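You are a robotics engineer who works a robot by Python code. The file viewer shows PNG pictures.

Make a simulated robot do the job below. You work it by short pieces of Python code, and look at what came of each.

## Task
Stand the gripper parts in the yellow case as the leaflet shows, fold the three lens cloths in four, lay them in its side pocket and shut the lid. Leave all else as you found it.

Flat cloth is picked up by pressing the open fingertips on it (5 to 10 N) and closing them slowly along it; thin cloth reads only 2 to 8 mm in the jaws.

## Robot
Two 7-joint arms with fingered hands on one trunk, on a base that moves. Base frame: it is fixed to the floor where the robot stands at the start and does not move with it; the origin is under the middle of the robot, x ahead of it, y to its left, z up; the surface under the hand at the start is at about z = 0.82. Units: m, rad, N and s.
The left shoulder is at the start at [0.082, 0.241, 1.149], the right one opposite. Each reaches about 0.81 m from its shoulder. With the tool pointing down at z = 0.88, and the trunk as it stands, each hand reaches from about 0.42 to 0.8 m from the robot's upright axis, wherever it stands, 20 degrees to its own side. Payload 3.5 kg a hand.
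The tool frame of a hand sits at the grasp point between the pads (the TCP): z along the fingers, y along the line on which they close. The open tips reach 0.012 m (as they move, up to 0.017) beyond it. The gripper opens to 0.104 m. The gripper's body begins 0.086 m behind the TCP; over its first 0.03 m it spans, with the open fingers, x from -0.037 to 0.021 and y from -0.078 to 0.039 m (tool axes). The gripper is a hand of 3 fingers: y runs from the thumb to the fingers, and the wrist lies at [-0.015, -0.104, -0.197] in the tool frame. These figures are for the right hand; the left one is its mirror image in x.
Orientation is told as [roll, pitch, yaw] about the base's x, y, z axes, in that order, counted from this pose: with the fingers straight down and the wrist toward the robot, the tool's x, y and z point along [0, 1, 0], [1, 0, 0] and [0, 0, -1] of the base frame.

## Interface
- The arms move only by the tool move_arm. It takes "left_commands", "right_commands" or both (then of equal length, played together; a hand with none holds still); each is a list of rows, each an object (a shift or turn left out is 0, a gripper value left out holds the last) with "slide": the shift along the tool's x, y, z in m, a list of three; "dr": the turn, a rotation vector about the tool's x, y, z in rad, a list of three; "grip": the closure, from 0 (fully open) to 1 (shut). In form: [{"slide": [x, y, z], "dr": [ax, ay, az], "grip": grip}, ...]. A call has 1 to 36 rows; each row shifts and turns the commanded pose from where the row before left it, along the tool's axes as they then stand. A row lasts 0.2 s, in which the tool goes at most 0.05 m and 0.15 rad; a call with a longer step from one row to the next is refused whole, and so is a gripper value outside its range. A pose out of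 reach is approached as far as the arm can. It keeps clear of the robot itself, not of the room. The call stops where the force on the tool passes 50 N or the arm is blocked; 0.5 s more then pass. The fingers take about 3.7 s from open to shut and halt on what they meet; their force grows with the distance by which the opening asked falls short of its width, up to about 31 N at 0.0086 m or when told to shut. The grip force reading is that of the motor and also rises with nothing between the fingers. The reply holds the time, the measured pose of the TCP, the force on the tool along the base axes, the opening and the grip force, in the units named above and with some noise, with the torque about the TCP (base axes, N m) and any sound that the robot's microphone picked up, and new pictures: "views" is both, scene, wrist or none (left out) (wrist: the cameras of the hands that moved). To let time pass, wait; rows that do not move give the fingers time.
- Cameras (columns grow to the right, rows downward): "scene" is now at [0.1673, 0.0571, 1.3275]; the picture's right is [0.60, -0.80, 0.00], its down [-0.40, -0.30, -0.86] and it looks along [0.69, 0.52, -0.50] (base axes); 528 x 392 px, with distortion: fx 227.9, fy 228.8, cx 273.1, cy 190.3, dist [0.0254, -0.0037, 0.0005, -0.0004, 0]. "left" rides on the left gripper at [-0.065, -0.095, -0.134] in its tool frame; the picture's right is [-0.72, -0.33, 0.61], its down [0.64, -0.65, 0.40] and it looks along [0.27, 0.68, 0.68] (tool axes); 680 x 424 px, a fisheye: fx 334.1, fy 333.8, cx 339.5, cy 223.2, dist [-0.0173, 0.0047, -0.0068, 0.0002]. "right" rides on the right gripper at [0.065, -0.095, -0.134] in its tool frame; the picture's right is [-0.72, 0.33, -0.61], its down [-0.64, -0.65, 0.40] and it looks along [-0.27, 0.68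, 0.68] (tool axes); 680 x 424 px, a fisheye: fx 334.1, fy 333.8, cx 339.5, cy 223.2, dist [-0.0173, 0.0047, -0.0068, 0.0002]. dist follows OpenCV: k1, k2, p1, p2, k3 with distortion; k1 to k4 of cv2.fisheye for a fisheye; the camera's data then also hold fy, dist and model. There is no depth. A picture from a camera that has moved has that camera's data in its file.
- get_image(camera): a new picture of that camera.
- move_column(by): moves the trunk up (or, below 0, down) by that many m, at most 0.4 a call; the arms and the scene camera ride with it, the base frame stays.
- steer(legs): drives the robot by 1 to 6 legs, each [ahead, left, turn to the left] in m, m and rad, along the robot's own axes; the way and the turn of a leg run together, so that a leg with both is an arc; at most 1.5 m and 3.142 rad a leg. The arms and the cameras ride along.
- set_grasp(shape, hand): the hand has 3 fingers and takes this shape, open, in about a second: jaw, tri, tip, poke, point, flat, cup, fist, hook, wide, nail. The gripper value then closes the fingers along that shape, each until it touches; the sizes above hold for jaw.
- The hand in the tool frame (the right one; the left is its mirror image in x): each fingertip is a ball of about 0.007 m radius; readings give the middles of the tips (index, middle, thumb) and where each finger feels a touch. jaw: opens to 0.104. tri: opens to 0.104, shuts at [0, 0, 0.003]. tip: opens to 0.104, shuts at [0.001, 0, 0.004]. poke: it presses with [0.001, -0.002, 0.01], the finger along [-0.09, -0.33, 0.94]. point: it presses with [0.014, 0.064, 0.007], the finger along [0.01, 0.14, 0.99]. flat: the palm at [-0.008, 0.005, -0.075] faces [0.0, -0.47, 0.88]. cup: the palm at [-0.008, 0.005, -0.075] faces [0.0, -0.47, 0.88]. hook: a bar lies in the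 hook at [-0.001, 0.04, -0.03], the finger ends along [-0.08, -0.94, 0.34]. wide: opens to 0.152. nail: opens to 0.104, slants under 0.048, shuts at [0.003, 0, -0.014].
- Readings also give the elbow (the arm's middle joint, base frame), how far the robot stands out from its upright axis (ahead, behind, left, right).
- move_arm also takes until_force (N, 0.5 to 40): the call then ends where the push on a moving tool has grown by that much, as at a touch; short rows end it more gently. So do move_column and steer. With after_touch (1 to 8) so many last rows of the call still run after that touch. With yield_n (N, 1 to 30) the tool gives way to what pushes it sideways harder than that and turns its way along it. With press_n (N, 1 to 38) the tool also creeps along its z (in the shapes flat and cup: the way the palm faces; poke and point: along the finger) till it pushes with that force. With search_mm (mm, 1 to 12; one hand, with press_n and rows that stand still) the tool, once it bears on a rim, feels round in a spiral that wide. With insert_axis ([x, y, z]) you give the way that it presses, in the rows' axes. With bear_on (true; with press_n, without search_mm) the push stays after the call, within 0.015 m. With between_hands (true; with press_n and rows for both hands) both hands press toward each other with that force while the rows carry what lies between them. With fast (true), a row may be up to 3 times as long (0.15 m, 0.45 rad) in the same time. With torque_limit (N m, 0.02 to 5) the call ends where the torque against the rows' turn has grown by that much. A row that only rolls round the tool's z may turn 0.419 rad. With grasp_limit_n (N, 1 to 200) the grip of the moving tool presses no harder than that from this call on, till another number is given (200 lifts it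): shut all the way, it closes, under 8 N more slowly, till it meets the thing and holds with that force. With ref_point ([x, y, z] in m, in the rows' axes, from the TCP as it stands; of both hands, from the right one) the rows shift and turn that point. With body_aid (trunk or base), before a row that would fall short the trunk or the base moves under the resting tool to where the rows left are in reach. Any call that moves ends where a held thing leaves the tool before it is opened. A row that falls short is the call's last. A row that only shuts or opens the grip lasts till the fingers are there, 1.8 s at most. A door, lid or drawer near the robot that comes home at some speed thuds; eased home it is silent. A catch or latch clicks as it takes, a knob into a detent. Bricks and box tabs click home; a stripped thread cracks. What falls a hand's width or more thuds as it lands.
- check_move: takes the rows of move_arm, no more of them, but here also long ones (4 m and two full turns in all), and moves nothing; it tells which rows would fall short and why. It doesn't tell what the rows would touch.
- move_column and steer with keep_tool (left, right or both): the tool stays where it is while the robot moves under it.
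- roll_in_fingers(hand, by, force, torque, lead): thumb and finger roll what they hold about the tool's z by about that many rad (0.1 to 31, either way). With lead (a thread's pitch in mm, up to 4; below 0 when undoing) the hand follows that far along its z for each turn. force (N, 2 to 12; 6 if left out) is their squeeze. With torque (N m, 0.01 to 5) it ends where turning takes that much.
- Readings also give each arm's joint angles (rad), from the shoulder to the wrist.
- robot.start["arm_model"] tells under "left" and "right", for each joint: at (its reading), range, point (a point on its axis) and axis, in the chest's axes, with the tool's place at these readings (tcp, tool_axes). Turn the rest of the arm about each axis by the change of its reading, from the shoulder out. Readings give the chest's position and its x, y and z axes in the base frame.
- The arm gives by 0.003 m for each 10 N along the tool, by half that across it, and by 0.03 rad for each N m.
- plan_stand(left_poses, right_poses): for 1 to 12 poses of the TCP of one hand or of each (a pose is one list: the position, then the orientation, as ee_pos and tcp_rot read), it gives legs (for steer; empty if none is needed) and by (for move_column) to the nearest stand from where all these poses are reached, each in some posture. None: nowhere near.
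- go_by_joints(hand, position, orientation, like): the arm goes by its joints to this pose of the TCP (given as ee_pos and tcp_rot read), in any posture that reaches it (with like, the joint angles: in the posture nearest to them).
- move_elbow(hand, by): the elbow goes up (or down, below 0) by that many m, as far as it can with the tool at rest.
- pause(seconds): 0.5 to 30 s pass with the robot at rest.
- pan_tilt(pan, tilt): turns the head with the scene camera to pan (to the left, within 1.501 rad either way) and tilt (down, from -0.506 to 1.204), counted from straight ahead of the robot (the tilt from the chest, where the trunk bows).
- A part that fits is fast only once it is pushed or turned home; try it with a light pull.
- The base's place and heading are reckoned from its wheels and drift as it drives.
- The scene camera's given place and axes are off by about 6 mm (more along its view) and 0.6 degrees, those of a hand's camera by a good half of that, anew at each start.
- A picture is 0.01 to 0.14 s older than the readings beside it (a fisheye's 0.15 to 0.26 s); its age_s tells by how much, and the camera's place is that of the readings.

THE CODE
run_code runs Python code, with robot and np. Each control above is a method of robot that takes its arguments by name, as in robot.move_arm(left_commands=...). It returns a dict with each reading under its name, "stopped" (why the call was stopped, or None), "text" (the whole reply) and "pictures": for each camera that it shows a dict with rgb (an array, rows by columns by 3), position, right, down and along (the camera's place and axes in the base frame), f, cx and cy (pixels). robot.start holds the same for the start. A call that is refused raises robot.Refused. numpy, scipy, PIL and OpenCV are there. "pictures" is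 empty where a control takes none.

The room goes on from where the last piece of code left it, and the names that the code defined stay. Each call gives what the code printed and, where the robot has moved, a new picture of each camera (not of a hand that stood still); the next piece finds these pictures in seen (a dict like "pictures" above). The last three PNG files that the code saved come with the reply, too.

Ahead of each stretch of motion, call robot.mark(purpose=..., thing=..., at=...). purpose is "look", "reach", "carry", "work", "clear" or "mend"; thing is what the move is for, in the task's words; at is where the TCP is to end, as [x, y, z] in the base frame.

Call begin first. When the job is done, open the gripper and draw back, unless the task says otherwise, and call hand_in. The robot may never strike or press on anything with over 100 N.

Request:
begin()

```text
The code runs in /workdir/runs/start0.
time_s: 0.0
left_ee_pos: [0.3652, 0.3893, 1.112]
left_tcp_rot: [0.005, -0.002, -0.002]
left_ft_force: [0.0, 0.0, 0.0]
left_moment: [0.0, 0.0, 0.0]
left_opening: 0.1035
left_grasp_force: 0.1
left_shape: jaw
left_fingertips: [[-0.0054, 0.0573, 0.0035], [0.011, 0.0599, 0.004], [-0.0006, -0.0587, 0.0021]]
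left_joint angles: [1.086, 1.936, -0.394, 2.302, 1.765, -1.258, 0.576]
left_elbow: [0.022, 0.526, 1.23]
right_ee_pos: [0.4024, 0.0756, 1.1279]
right_tcp_rot: [0.0, 0.0, 0.002]
right_ft_force: [0.0, 0.0, 0.0]
right_moment: [0.0, 0.0, 0.0]
right_opening: 0.1035
right_grasp_force: 0.1
right_shape: jaw
right_fingertips: [[0.0058, 0.058, 0.0031], [-0.0112, 0.0592, 0.0036], [0.0005, -0.0598, 0.0021]]
right_joint angles: [2.25, 0.007, -1.407, 1.782, -1.679, 1.758, -1.391]
right_elbow: [0.344, -0.214, 1.299]
trunk travel left (down, up): [-0.247, 0.507]
robot x, y, heading: [-0.0011, -0.0005, -0.0]
stands out: [0.48, 0.24, 0.6, 0.3]
chest position: [0.0627, 0.0, 1.1526]
chest axes: [[0.9847, 0.0, -0.1741], [0.0, 1.0, 0.0], [0.1741, 0.0, 0.9847]]
head pan, tilt: [0.641, 0.529]
at 0 s; pictures: scene, right, left
```

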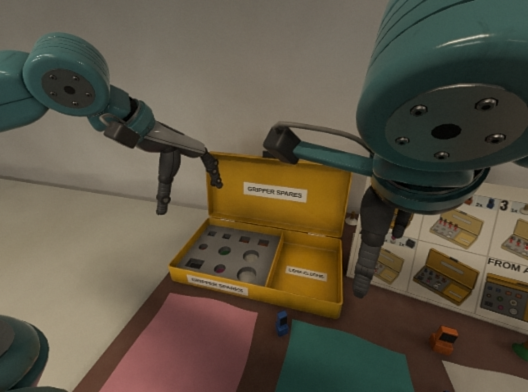

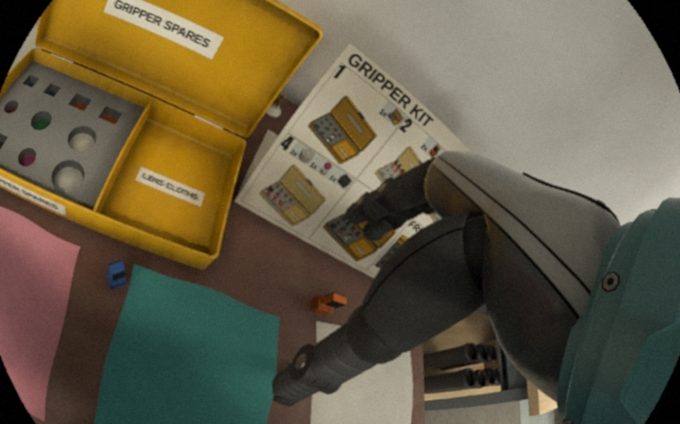

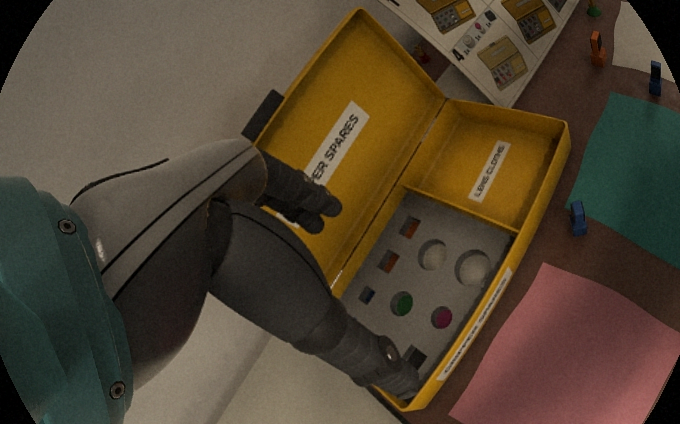

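```python
import numpy as np, cv2, os
from PIL import Image
print(robot.start.keys())
for k,v in robot.start.items():
    if k not in('pictures','text'): print(k, v)
for k,v in robot.start['pictures'].items():
    print(k,{a:(b if a!='rgb' else b.shape) for a,b in v.items()})
print([m for m in dir(robot) if not m.startswith('_')])
def save(p,name,scale=2,crop=None,gamma=1.0):
    im=p['rgb'] if isinstance(p,dict) else p
    if crop is not None: im=im[crop[1]:crop[3],crop[0]:crop[2]]
    im=cv2.resize(im,None,fx=scale,fy=scale,interpolation=cv2.INTER_CUBIC)
    if gamma!=1: im=(255*(im/255.)**gamma).astype(np.uint8)
    Image.fromarray(im).save(name)
for k,v in robot.start['pictures'].items(): save(v,k+'0.png',2.5,gamma=0.7)
```

```text
dict_keys(['stopped', 'text', 'time_s', 'left_ee_pos', 'left_tcp_rot', 'left_ft_force', 'left_moment', 'left_opening', 'left_grasp_force', 'left_shape', 'left_fingertips', 'left_joint angles', 'left_elbow', 'right_ee_pos', 'right_tcp_rot', 'right_ft_force', 'right_moment', 'right_opening', 'right_grasp_force', 'right_shape', 'right_fingertips', 'right_joint angles', 'right_elbow', 'trunk travel left (down, up)', 'robot x, y, heading', 'stands out', 'chest position', 'chest axes', 'head pan, tilt', 'pictures', 'arm_model'])
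stopped None
time_s 0.0
left_ee_pos [0.3652, 0.3893, 1.112]
left_tcp_rot [0.005, -0.002, -0.002]
left_ft_force [0.0, 0.0, 0.0]
left_moment [0.0, 0.0, 0.0]
left_opening 0.1035
left_grasp_force 0.1
left_shape jaw
left_fingertips [[-0.0054, 0.0573, 0.0035], [0.011, 0.0599, 0.004], [-0.0006, -0.0587, 0.0021]]
left_joint angles [1.086, 1.936, -0.394, 2.302, 1.765, -1.258, 0.576]
left_elbow [0.022, 0.526, 1.23]
right_ee_pos [0.4024, 0.0756, 1.1279]
right_tcp_rot [0.0, 0.0, 0.002]
right_ft_force [0.0, 0.0, 0.0]
right_moment [0.0, 0.0, 0.0]
right_opening 0.1035
right_grasp_force 0.1
right_shape jaw
right_fingertips [[0.0058, 0.058, 0.0031], [-0.0112, 0.0592, 0.0036], [0.0005, -0.0598, 0.0021]]
right_joint angles [2.25, 0.007, -1.407, 1.782, -1.679, 1.758, -1.391]
right_elbow [0.344, -0.214, 1.299]
trunk travel left (down, up) [-0.247, 0.507]
robot x, y, heading [-0.0011, -0.0005, -0.0]
stands out [0.48, 0.24, 0.6, 0.3]
chest position [0.0627, 0.0, 1.1526]
chest axes [[0.9847, 0.0, -0.1741], [0.0, 1.0, 0.0], [0.1741, 0.0, 0.9847]]
head pan, tilt [0.641, 0.529]
arm_model {'left': {'at': [1.08629, 1.93609, -0.39479, 2.30191, 1.76505, -1.25821, 0.57631], 'range': [[-1.15192, 2.96706], [-0.40143, 2.56563], [-2.56563, 2.56563], [0.03491, 2.51327], [-2.86234, 2.86234], [-2.00713, 2.00713], [-3.00197, 3.00197]], 'point': [[0.02, 0.1735, 0.0], [0.02, 0.2405, 0.0], [-0.0086, 0.325, 0.0151], [-0.0538, 0.5262, 0.0688], [0.0221, 0.5023, 0.118], [0.1675, 0.4036, 0.1885], [0.2078, 0.4038, 0.1511]], 'axis': [[0.0, -1.0, 0.0], [0.4657, 0.0, 0.8849], [0.3161, -0.934, -0.1664], [0.5838, 0.3297, -0.7419], [-0.7678, 0.5213, -0.3725], [-0.3717, -0.8359, -0.4038], [-0.7327, -0.0029, 0.6805]], 'slides': [False, False, False, False, False, False, False], 'tcp': [0.3049, 0.3893, 0.0126], 'tool_axes': [[0.001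, 1.0, 0.0054], [0.9845, -0.002, 0.1756], [0.1756, 0.0051, -0.9844]]}, 'right': {'at': [2.24973, 0.00698, -1.40691, 1.78128, -1.67813, 1.75824, -1.39033], 'range': [[-1.15192, 2.96706], [-0.40143, 2.56563], [-2.56563, 2.56563], [0.03491, 2.51327], [-2.86234, 2.86234], [-2.00713, 2.00713], [-3.00197, 3.00197]], 'point': [[0.02, -0.1735, 0.0], [0.02, -0.2405, 0.0], [0.0904, -0.2412, 0.0568], [0.2519, -0.2143, 0.1932], [0.2503, -0.1225, 0.2113], [0.2015, 0.0604, 0.2108], [0.2418, 0.0605, 0.1734]], 'axis': [[0.0, -1.0, 0.0], [0.628, 0.0, -0.7782], [0.7782, -0.0071, 0.6279], [-0.6204, -0.1632, 0.7671], [-0.2576, 0.9663, -0.0028], [-0.67, -0.1807, -0.7201], [0.7321, 0.0004, -0.6812]], 'slides': [False, False, False, False, False, False, False], 'tcp': [0.3388, 0.0756, 0.0348], 'tool_axes': [[-0.0011, 1.0, -0.0006], [0.9846, 0.0012, 0.1747], [0.1747, -0.0004, -0.9846]]}}
scene {'position': array([0.1673, 0.0571, 1.3275]), 'right': array([ 0.5981, -0.8014,  0.    ]), 'down': array([-0.404 , -0.3015, -0.8636]), 'along': array([ 0.6921,  0.5166, -0.5041]), 'f': 227.9, 'cx': 273.1, 'cy': 190.3, 'fy': 228.8, 'dist': array([ 0.0254, -0.0037,  0.0005, -0.0004,  0.    ]), 'model': 'radial', 'age_s': 0.027, 'rgb': (392, 528, 3)}
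right {'position': array([0.3074, 0.1411, 1.2625]), 'right': array([ 0.328 , -0.7192,  0.6126]), 'down': array([-0.6537, -0.6408, -0.4024]), 'along': array([ 0.682 , -0.2684, -0.6803]), 'f': 334.1, 'cx': 339.5, 'cy': 223.2, 'fy': 333.8, 'dist': array([-0.0173,  0.0047, -0.0068,  0.0002]), 'model': 'fisheye', 'age_s': 0.231, 'rgb': (424, 680, 3)}
left {'position': array([0.271 , 0.3243, 1.2457]), 'right': array([-0.3293, -0.715 , -0.6169]), 'down': array([-0.6517,  0.6448, -0.3995]), 'along': array([ 0.6833,  0.2705, -0.6782]), 'f': 334.1, 'cx': 339.5, 'cy': 223.2, 'fy': 333.8, 'dist': array([-0.0173,  0.0047, -0.0068,  0.0002]), 'model': 'fisheye', 'age_s': 0.233, 'rgb': (424, 680, 3)}
['Refused', 'start']
at 0 s; pictures: scene0.png, right0.png, left0.png
```

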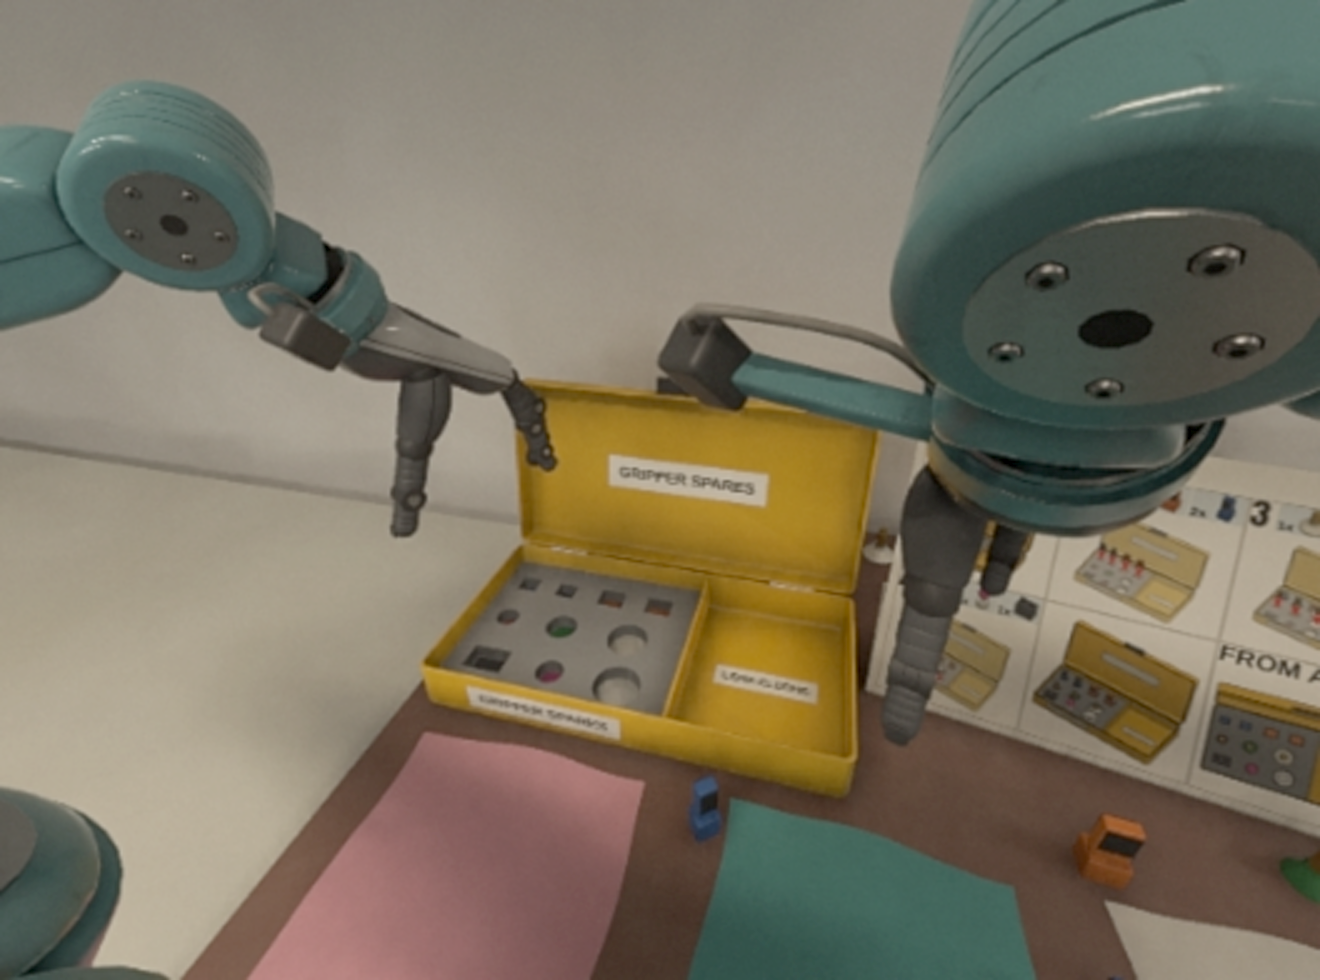

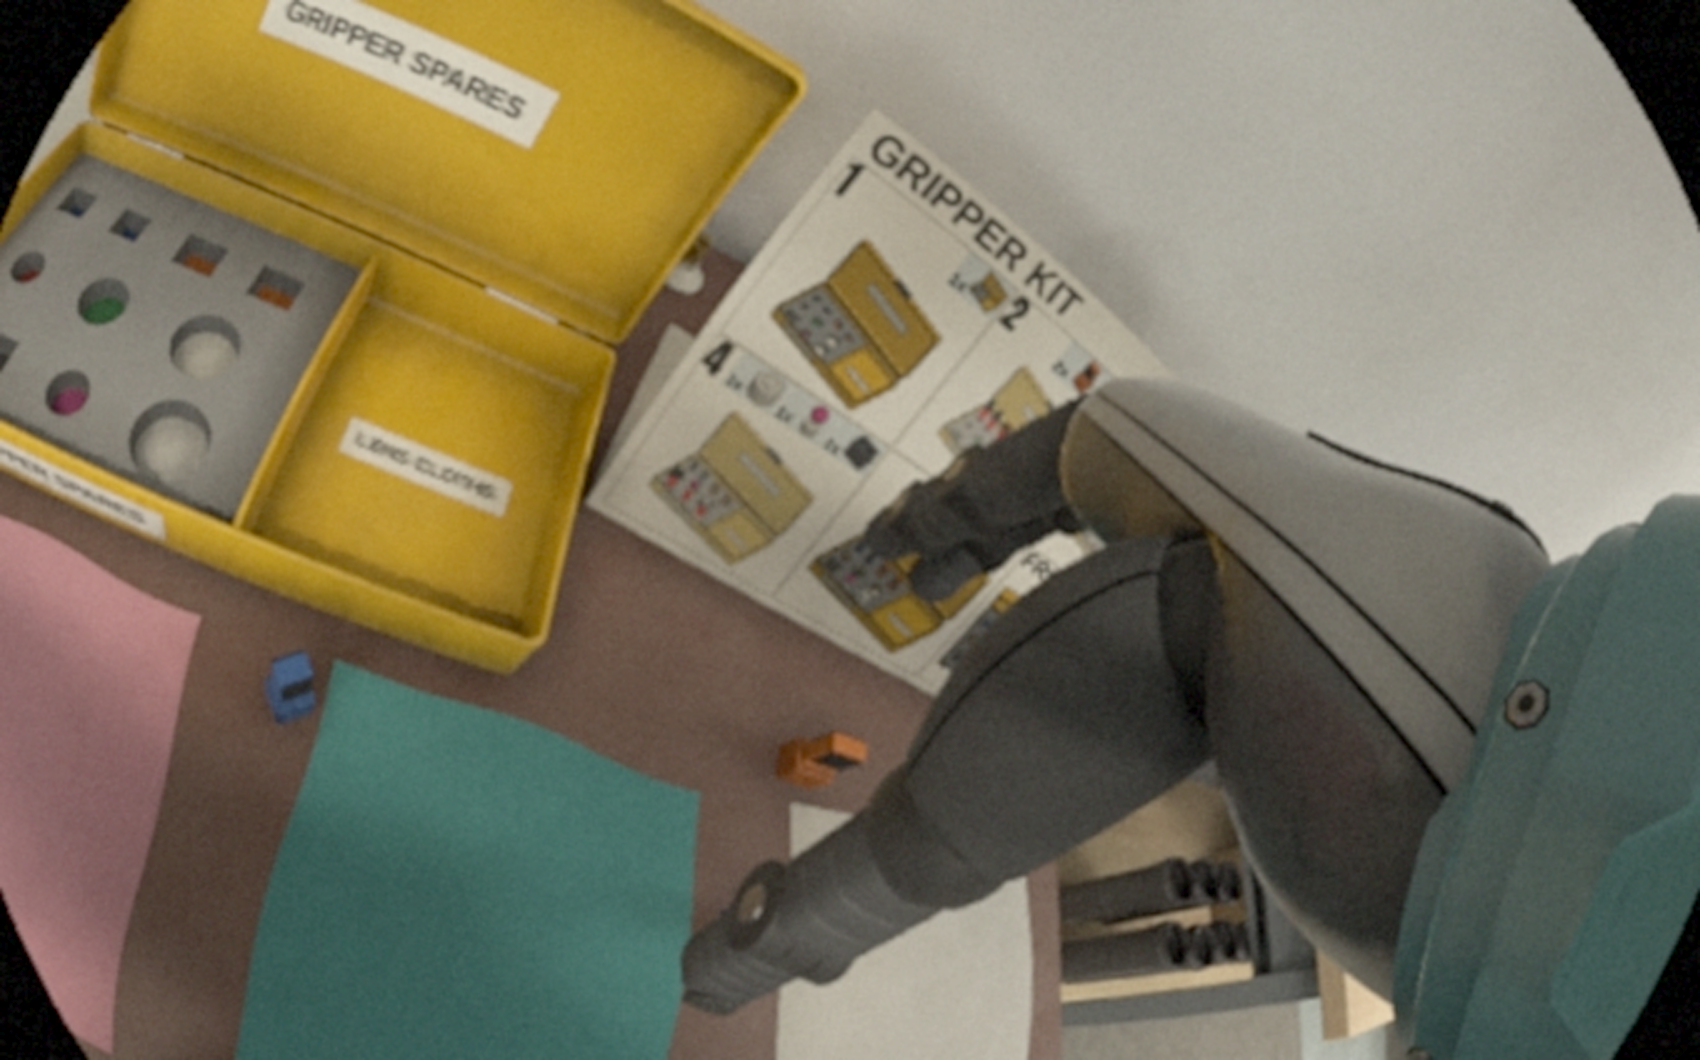

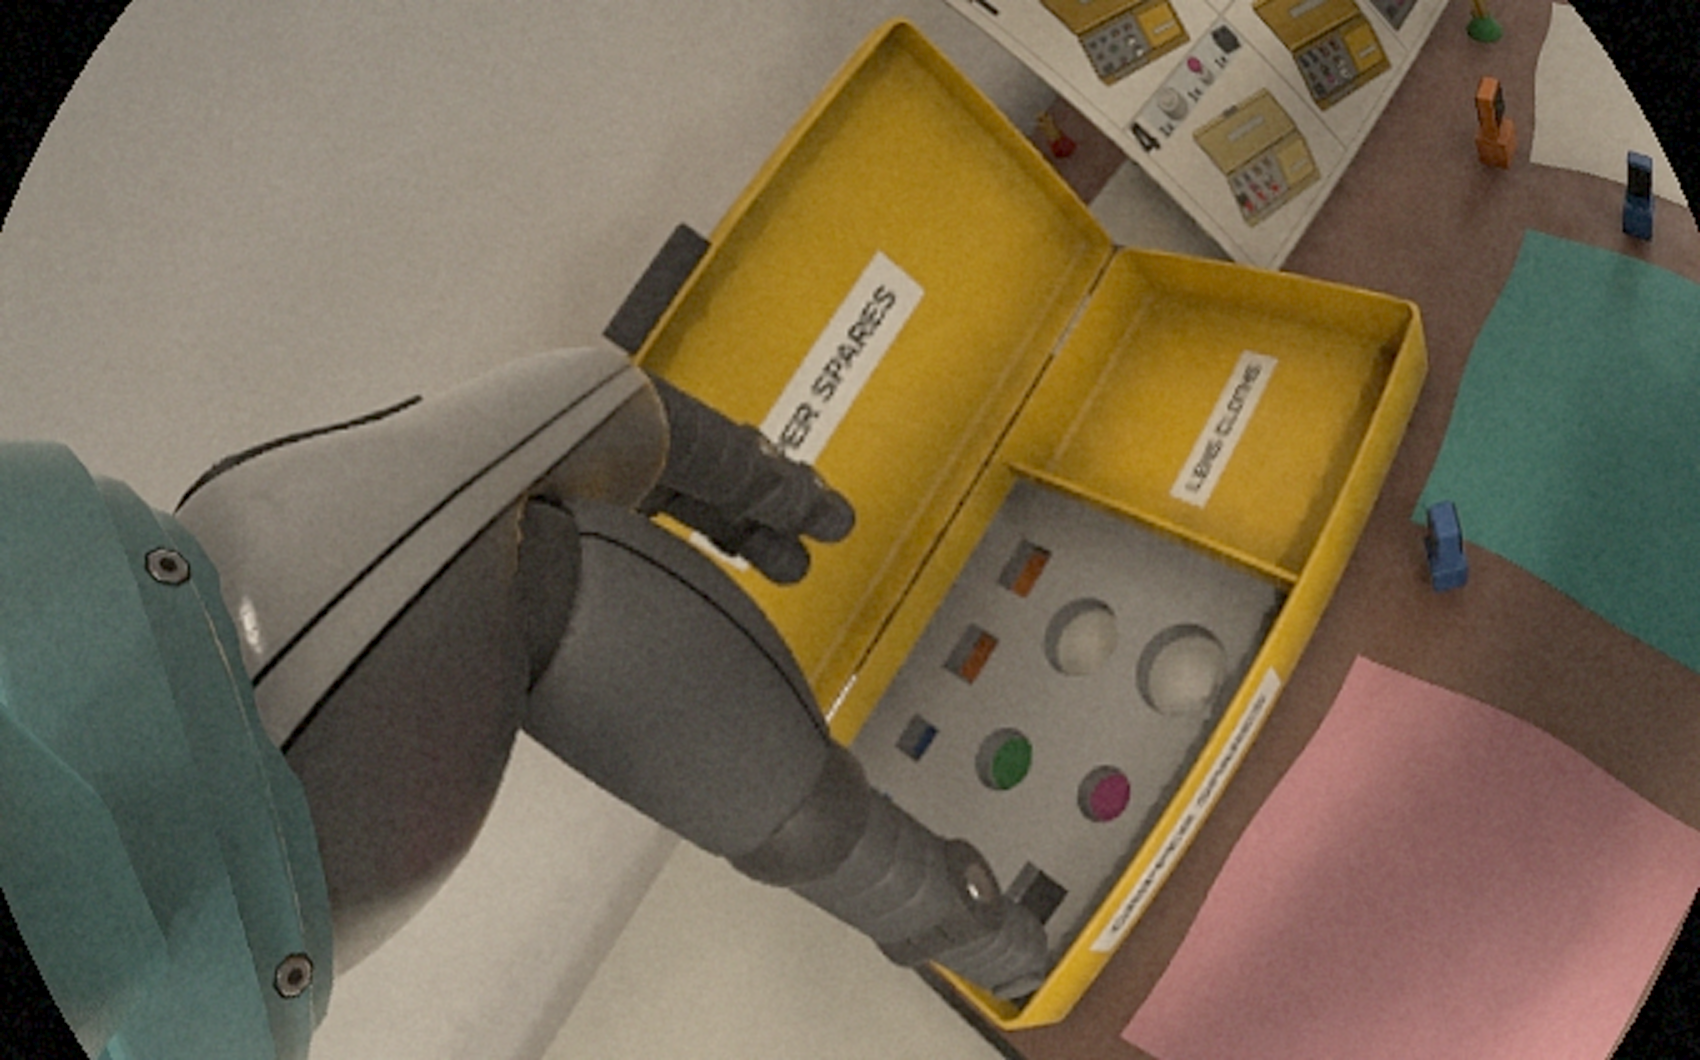

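```python
from scipy.spatial.transform import Rotation as Rot
import time, pickle
R0=np.array([[0,1,0],[1,0,0],[0,0,-1.]]).T
def rpy2R(r): return Rot.from_euler('xyz',r).as_matrix()@R0
def R2rpy(R): return Rot.from_matrix(R@R0.T).as_euler('xyz')
def Kof(p): return np.array([[p['f'],0,p['cx']],[0,p['fy'],p['cy']],[0,0,1.]])
def Rc(p): return np.array([p['right'],p['down'],p['along']],float)
def rays(p,uv):
    uv=np.array(uv,float).reshape(-1,1,2)
    if p['model']=='fisheye':
        x=(uv[:,0,0]-p['cx'])/p['f']; y=(uv[:,0,1]-p['cy'])/p['fy']; td=np.hypot(x,y); t=td.copy(); k=p['dist']
        for _ in range(20):
            t=t-(t*(1+k[0]*t**2+k[1]*t**4+k[2]*t**6+k[3]*t**8)-td)/(1+3*k[0]*t**2+5*k[1]*t**4+7*k[2]*t**6+9*k[3]*t**8)
        s=np.sin(t)/np.maximum(td,1e-9); d=np.c_[x*s,y*s,np.cos(t)]
    else:
        n=cv2.undistortPoints(uv,Kof(p),np.array(p['dist'],float))[:,0]; d=np.c_[n,np.ones(len(n))]
    d=d@Rc(p); return d/np.linalg.norm(d,axis=1,keepdims=True)
def onz(p,uv,z=0.82):
    d=rays(p,uv); o=np.array(p['position']); P=o+d*((z-o[2])/d[:,2])[:,None]
    return P[0] if np.ndim(uv)==1 else P
def proj(p,P):
    P=np.array(P,float); one=P.ndim==1
    c=(P.reshape(-1,3)-p['position'])@Rc(p).T; k=p['dist']
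    if p['model']=='fisheye':
        r=np.hypot(c[:,0],c[:,1]); t=np.arctan2(r,c[:,2]); td=t*(1+k[0]*t**2+k[1]*t**4+k[2]*t**6+k[3]*t**8)
        s=td/np.maximum(r,1e-12); uv=np.c_[c[:,0]*s*p['f']+p['cx'],c[:,1]*s*p['fy']+p['cy']]
    else:
        x=c[:,0]/c[:,2]; y=c[:,1]/c[:,2]; r2=x*x+y*y; g=1+k[0]*r2+k[1]*r2**2+k[4]*r2**3
        uv=np.c_[(x*g+2*k[2]*x*y+k[3]*(r2+2*x*x))*p['f']+p['cx'],(y*g+k[2]*(r2+2*y*y)+2*k[3]*x*y)*p['fy']+p['cy']]
        uv[(c[:,2]<=0)|(r2>4)]=-1e4
    return uv[0] if one else uv
def tri(obs):
    A=np.zeros((3,3)); b=np.zeros(3); L=[]
    for p,uv in obs:
        d=rays(p,uv)[0]; M=np.eye(3)-np.outer(d,d); A+=M; b+=M@p['position']; L.append((M,p['position']))
    X=np.linalg.solve(A,b); return X,[round(float(np.linalg.norm(M@(X-o))),4) for M,o in L]
np.set_printoptions(precision=4,suppress=True,linewidth=160)
P0=dict(robot.start['pictures'])
S=robot.start
robot.mark(purpose='look',thing='table, leaflet and gripper parts',at=list(S['right_ee_pos']))
r=robot.pan_tilt(pan=-0.25,tilt=0.85); S=r
P0['s1']=r['pictures']['scene']; save(P0['s1'],'s1.png',2.5,gamma=0.7); print(r['text'])
```

```text
time_s: 1.6
left_ee_pos: [0.3652, 0.3893, 1.112]
left_tcp_rot: [0.005, -0.002, -0.002]
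left_ft_force: [-0.1, 0.0, 0.0]
left_moment: [0.01, -0.02, 0.0]
left_opening: 0.1035
left_grasp_force: 0.1
left_shape: jaw
left_fingertips: [[-0.0054, 0.0573, 0.0035], [0.011, 0.0599, 0.004], [-0.0006, -0.0587, 0.0021]]
left_joint angles: [1.086, 1.936, -0.394, 2.302, 1.765, -1.258, 0.576]
left_elbow: [0.022, 0.526, 1.23]
right_ee_pos: [0.4023, 0.0756, 1.1279]
right_tcp_rot: [0.0, 0.0, 0.002]
right_ft_force: [0.0, 0.1, 0.0]
right_moment: [-0.02, 0.0, -0.01]
right_opening: 0.1035
right_grasp_force: 0.2
right_shape: jaw
right_fingertips: [[0.0058, 0.058, 0.0031], [-0.0112, 0.0592, 0.0036], [0.0005, -0.0598, 0.0021]]
right_joint angles: [2.25, 0.007, -1.407, 1.782, -1.679, 1.758, -1.391]
right_elbow: [0.344, -0.214, 1.299]
trunk travel left (down, up): [-0.247, 0.507]
robot x, y, heading: [-0.0011, -0.0005, -0.0]
stands out: [0.48, 0.24, 0.6, 0.3]
chest position: [0.0627, 0.0, 1.1526]
chest axes: [[0.9847, 0.0, -0.1741], [0.0, 1.0, 0.0], [0.1741, 0.0, 0.9847]]
head pan, tilt: [-0.248, 0.852]
at 2 s; pictures: scene, s1.png
```

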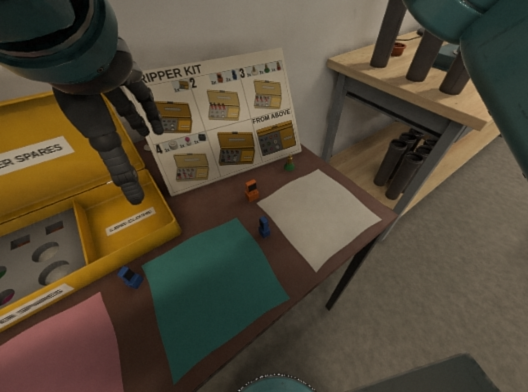

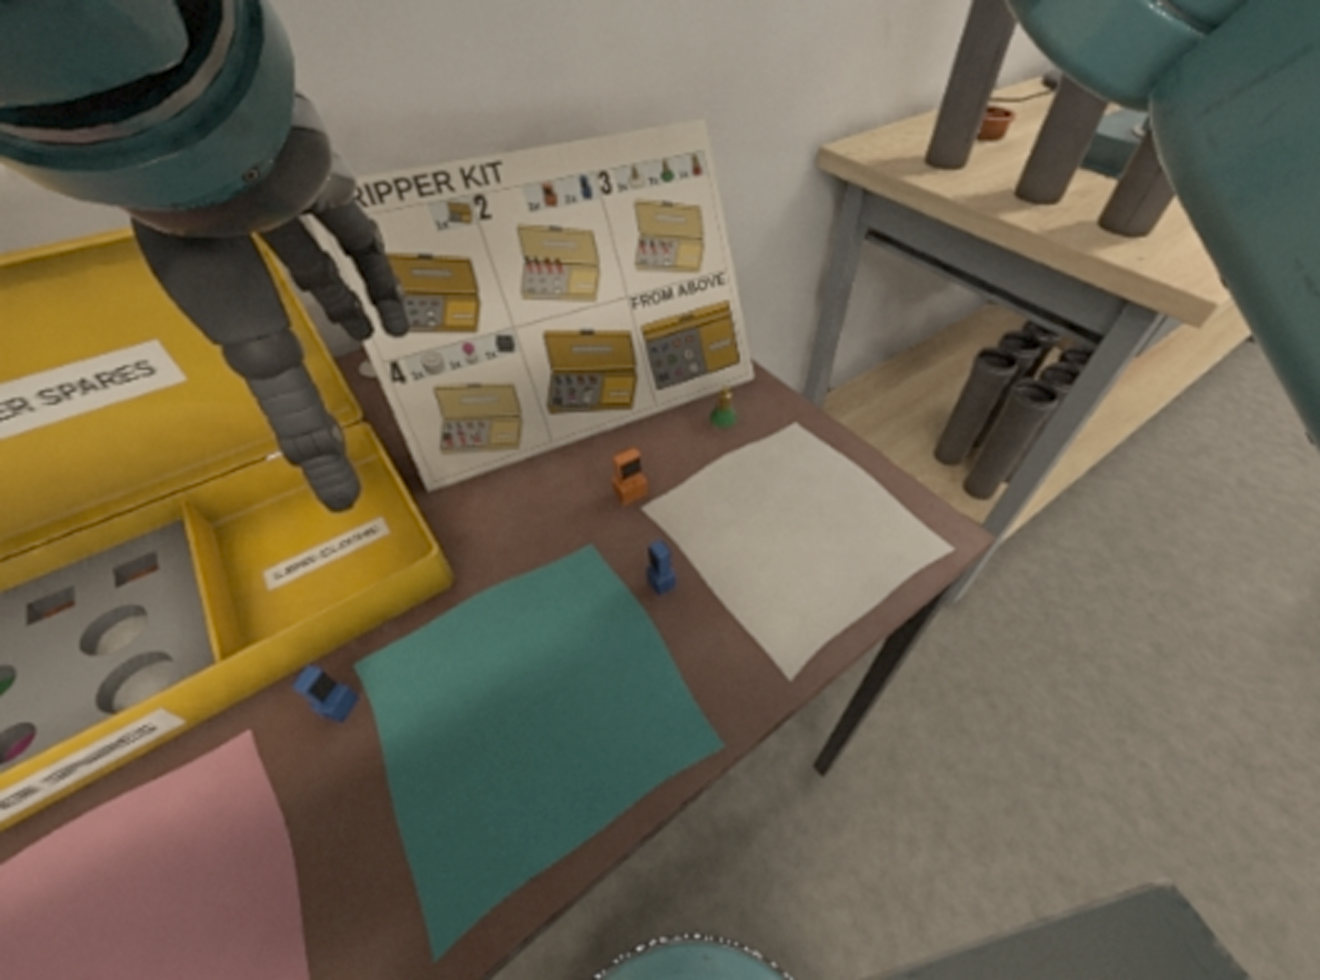

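```python
def grab(cam,n=6):
    ps=[]
    for i in range(n):
        r=robot.get_image(camera=cam); ps.append(r['pictures'][cam])
    p=dict(ps[-1]); p['rgb']=np.mean([q['rgb'].astype(float) for q in ps],0).round().astype(np.uint8); return p
def topview(p,x0,x1,y0,y1,z=0.82,res=0.001,grid=0.05,gamma=0.7):
    xs=np.arange(x1,x0,-res); ys=np.arange(y1,y0,-res)
    Y,X=np.meshgrid(ys,xs); P=np.c_[X.ravel(),Y.ravel(),np.full(X.size,z)]
    uv=proj(p,P).reshape(X.shape+(2,)).astype(np.float32)
    im=cv2.remap(p['rgb'],uv[...,0],uv[...,1],cv2.INTER_CUBIC)
    im=(255*(im/255.)**gamma).astype(np.uint8)
    if grid:
        ov=im.copy()
        for x in np.arange(np.ceil(x0/grid)*grid,x1,grid):
            v=int(round((x1-x)/res)); cv2.line(ov,(0,v),(im.shape[1],v),(255,255,255),1)
        for y in np.arange(np.ceil(y0/grid)*grid,y1,grid):
            u=int(round((y1-y)/res)); cv2.line(ov,(u,0),(u,im.shape[0]),(255,255,255),1)
        im=cv2.addWeighted(ov,0.3,im,0.7,0)
        for x in np.arange(np.ceil(x0/grid)*grid,x1,grid):
            v=int(round((x1-x)/res)); cv2.putText(im,'%.2f'%x,(2,v-2),0,0.4,(0,255,255),1)
        for y in np.arange(np.ceil(y0/grid)*grid,y1,grid):
            u=int(round((y1-y)/res)); cv2.putText(im,'%.2f'%y,(u+2,12),0,0.4,(0,255,255),1)
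    return im
P0['s1']=grab('scene'); P0['L']=grab('left'); P0['R']=grab('right')
r=robot.pan_tilt(pan=0.75,tilt=0.95); S=r
P0['s2']=grab('scene')
save(P0['s2'],'s2.png',2.5,gamma=0.7)
Image.fromarray(topview(P0['s1'],0.15,0.85,-0.45,0.7,res=0.0008)).save('t1.png')
Image.fromarray(topview(P0['s2'],0.15,0.85,-0.45,0.7,res=0.0008)).save('t2.png')
```

```text
at 3 s; pictures: scene, s2.png, t1.png, t2.png
```

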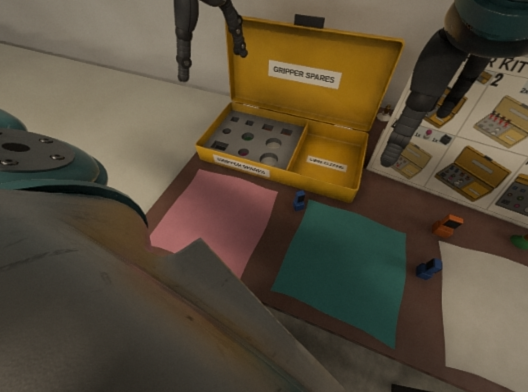

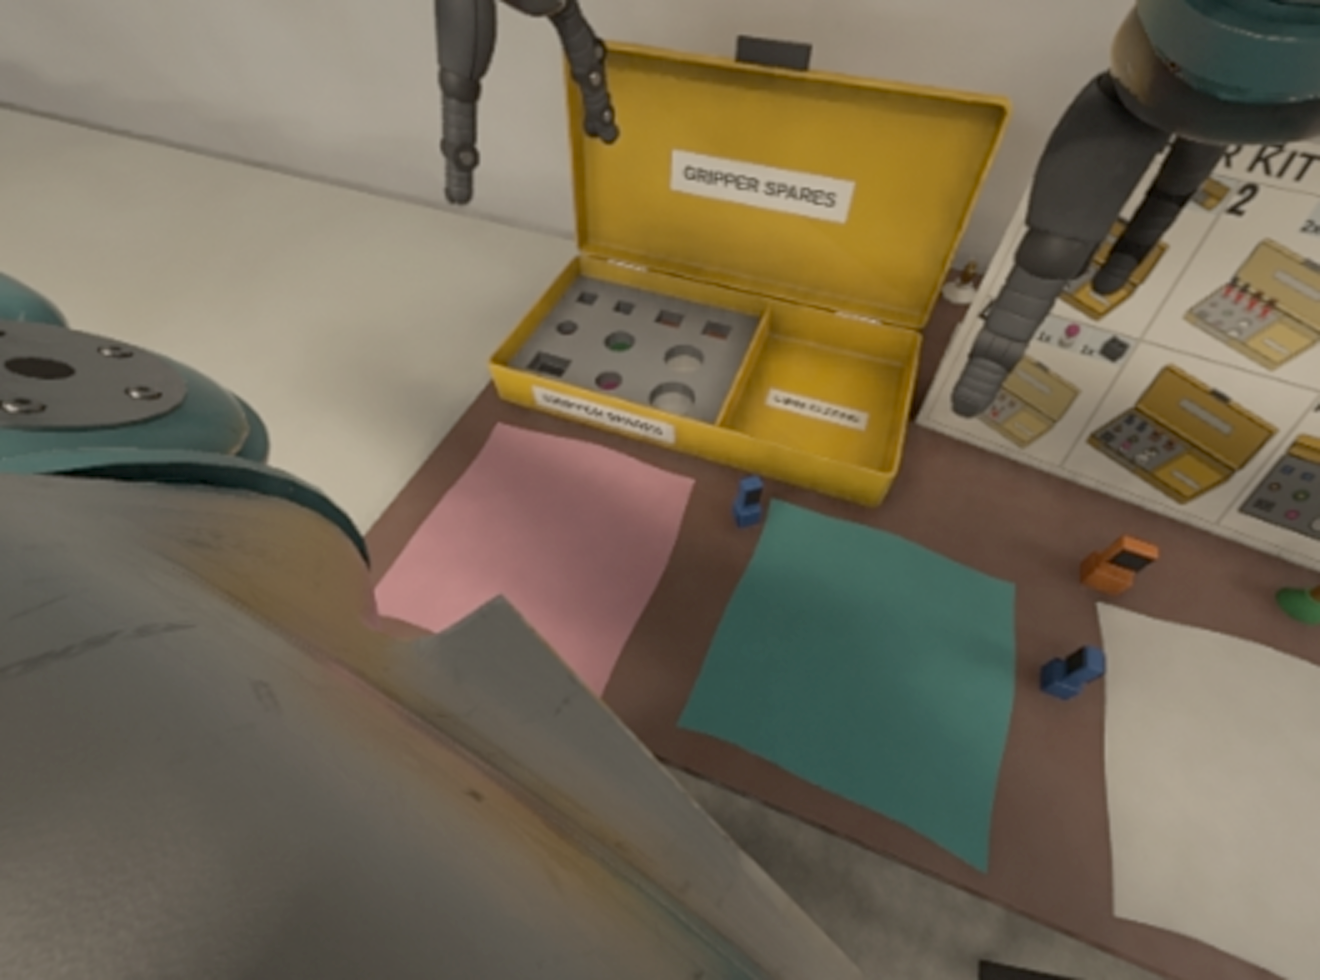

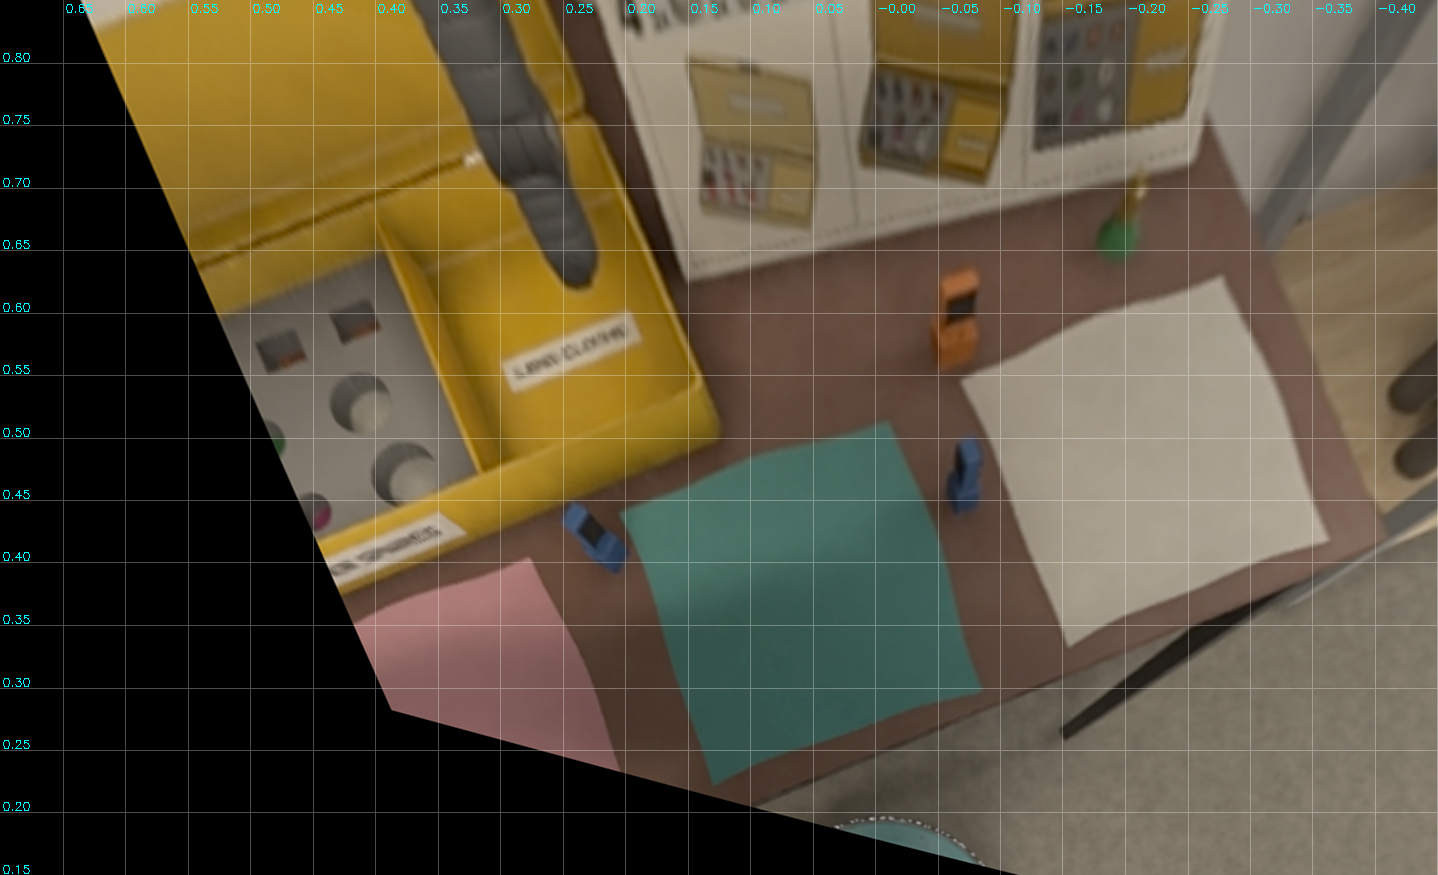

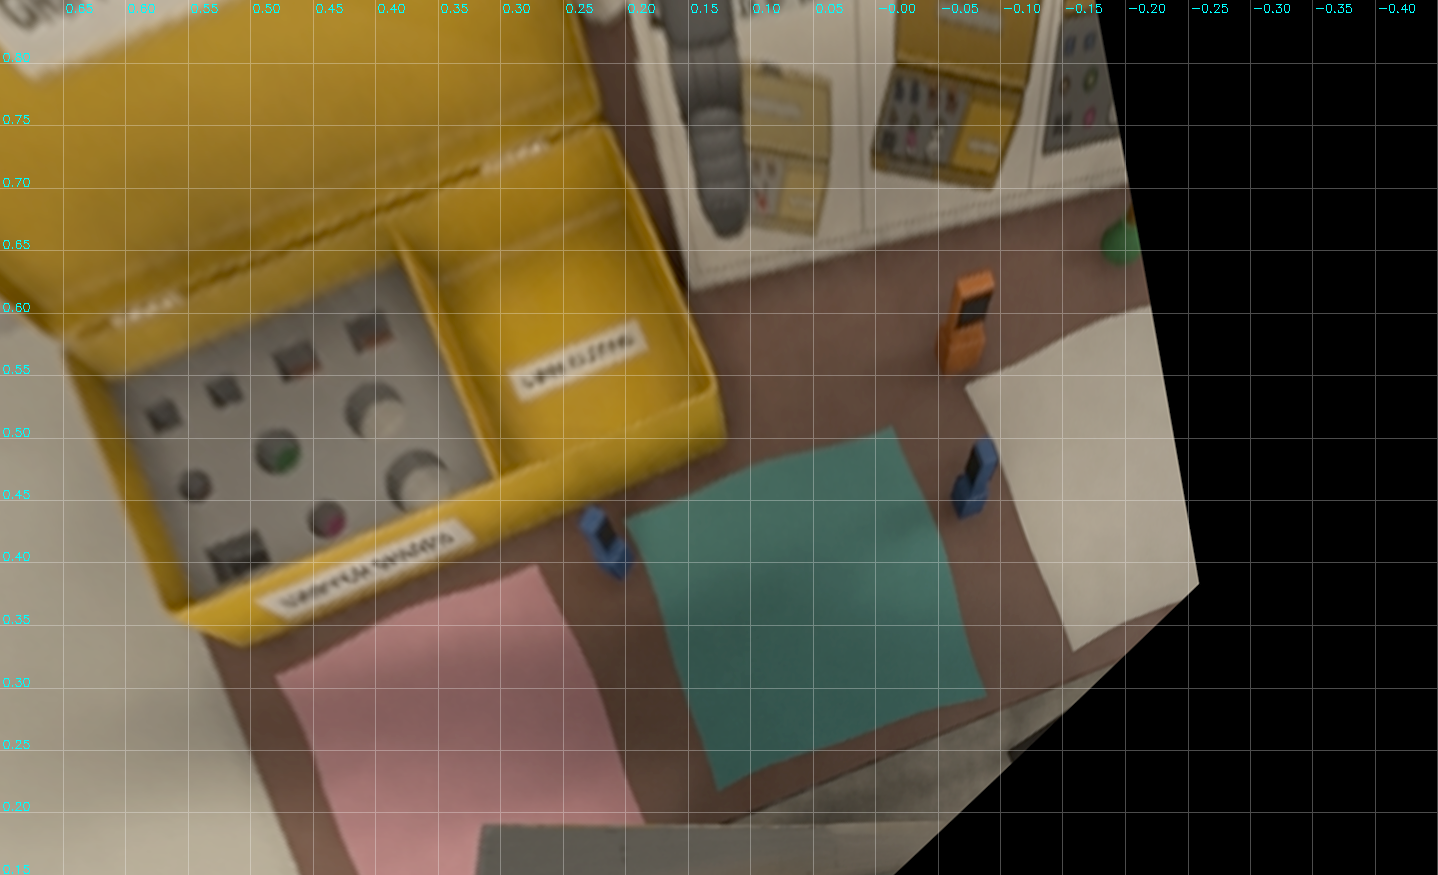

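```python
save(P0['L'],'a.png',5,crop=(330,0,680,200),gamma=0.6)
save(P0['R'],'b.png',5,crop=(200,20,480,290),gamma=0.7)
save(P0['s1'],'c.png',7,crop=(130,40,310,200),gamma=0.8)
L,R,s1,s2=P0['L'],P0['R'],P0['s1'],P0['s2']
q=lambda u,v:(np.array([u,v])+0.5)/2.5-0.5
print('lid top right',tri([(L,q(897,20)),(R,q(803,82)),(s2,q(1008,100))]))
print('case front right top',tri([(L,q(1412,305)),(R,q(541,640)),(s2,q(893,475))]))
print('case front left top',tri([(L,q(1010,1022)),(s2,q(492,360))]))
print('case back right top',tri([(L,q(1118,250)),(R,q(613,348)),(s2,q(920,333))]))
print('white cup',tri([(R,q(686,278)),(s2,q(960,292))]), onz(R,q(686,278),0.825))
print('red cup',onz(L,q(1063,147),0.825))
print('teal corner',tri([(L,q(1527,231)),(R,q(698,793)),(s2,q(1015,583)),(s1,q(593,546))]))
print('teal corner2',tri([(L,q(1413,520)),(R,q(335,660)),(s2,q(773,500)),(s1,q(356,664))]))
print('pink corner',tri([(L,q(1358,657)),(R,q(200,619)),(s2,q(694,481)),(s1,q(250,731))]))
print('leaflet bl',tri([(R,q(588,503)),(s2,q(917,421)),(s1,q(428,490))]))
print('leaflet tl',onz(R,q(875,110),1.05))
```

```text
lid top right (array([0.7285, 0.218 , 1.0817]), [0.0003, 0.0033, 0.003])
case front right top (array([0.5042, 0.1189, 0.8693]), [0.0023, 0.0022, 0.0042])
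case front left top (array([0.34  , 0.5079, 0.8711]), [0.0005, 0.0005])
case back right top (array([0.6993, 0.201 , 0.8665]), [0.0018, 0.0037, 0.0047])
white cup (array([0.8625, 0.2158, 0.8219]), [0.0053, 0.0053]) [0.865  0.2124 0.825 ]
red cup [0.9017 0.13   0.825 ]
teal corner (array([ 0.5128, -0.0133,  0.8188]), [0.001, 0.0026, 0.0015, 0.0023])
teal corner2 (array([0.437 , 0.1993, 0.8218]), [0.0012, 0.0028, 0.0043, 0.0021])
pink corner (array([0.4013, 0.272 , 0.8209]), [0.0014, 0.0028, 0.0044, 0.0028])
leaflet bl (array([0.6247, 0.1477, 0.8217]), [0.0036, 0.0037, 0.0027])
leaflet tl [0.859  0.1877 1.05  ]
at 3 s; pictures: a.png, b.png, c.png
```

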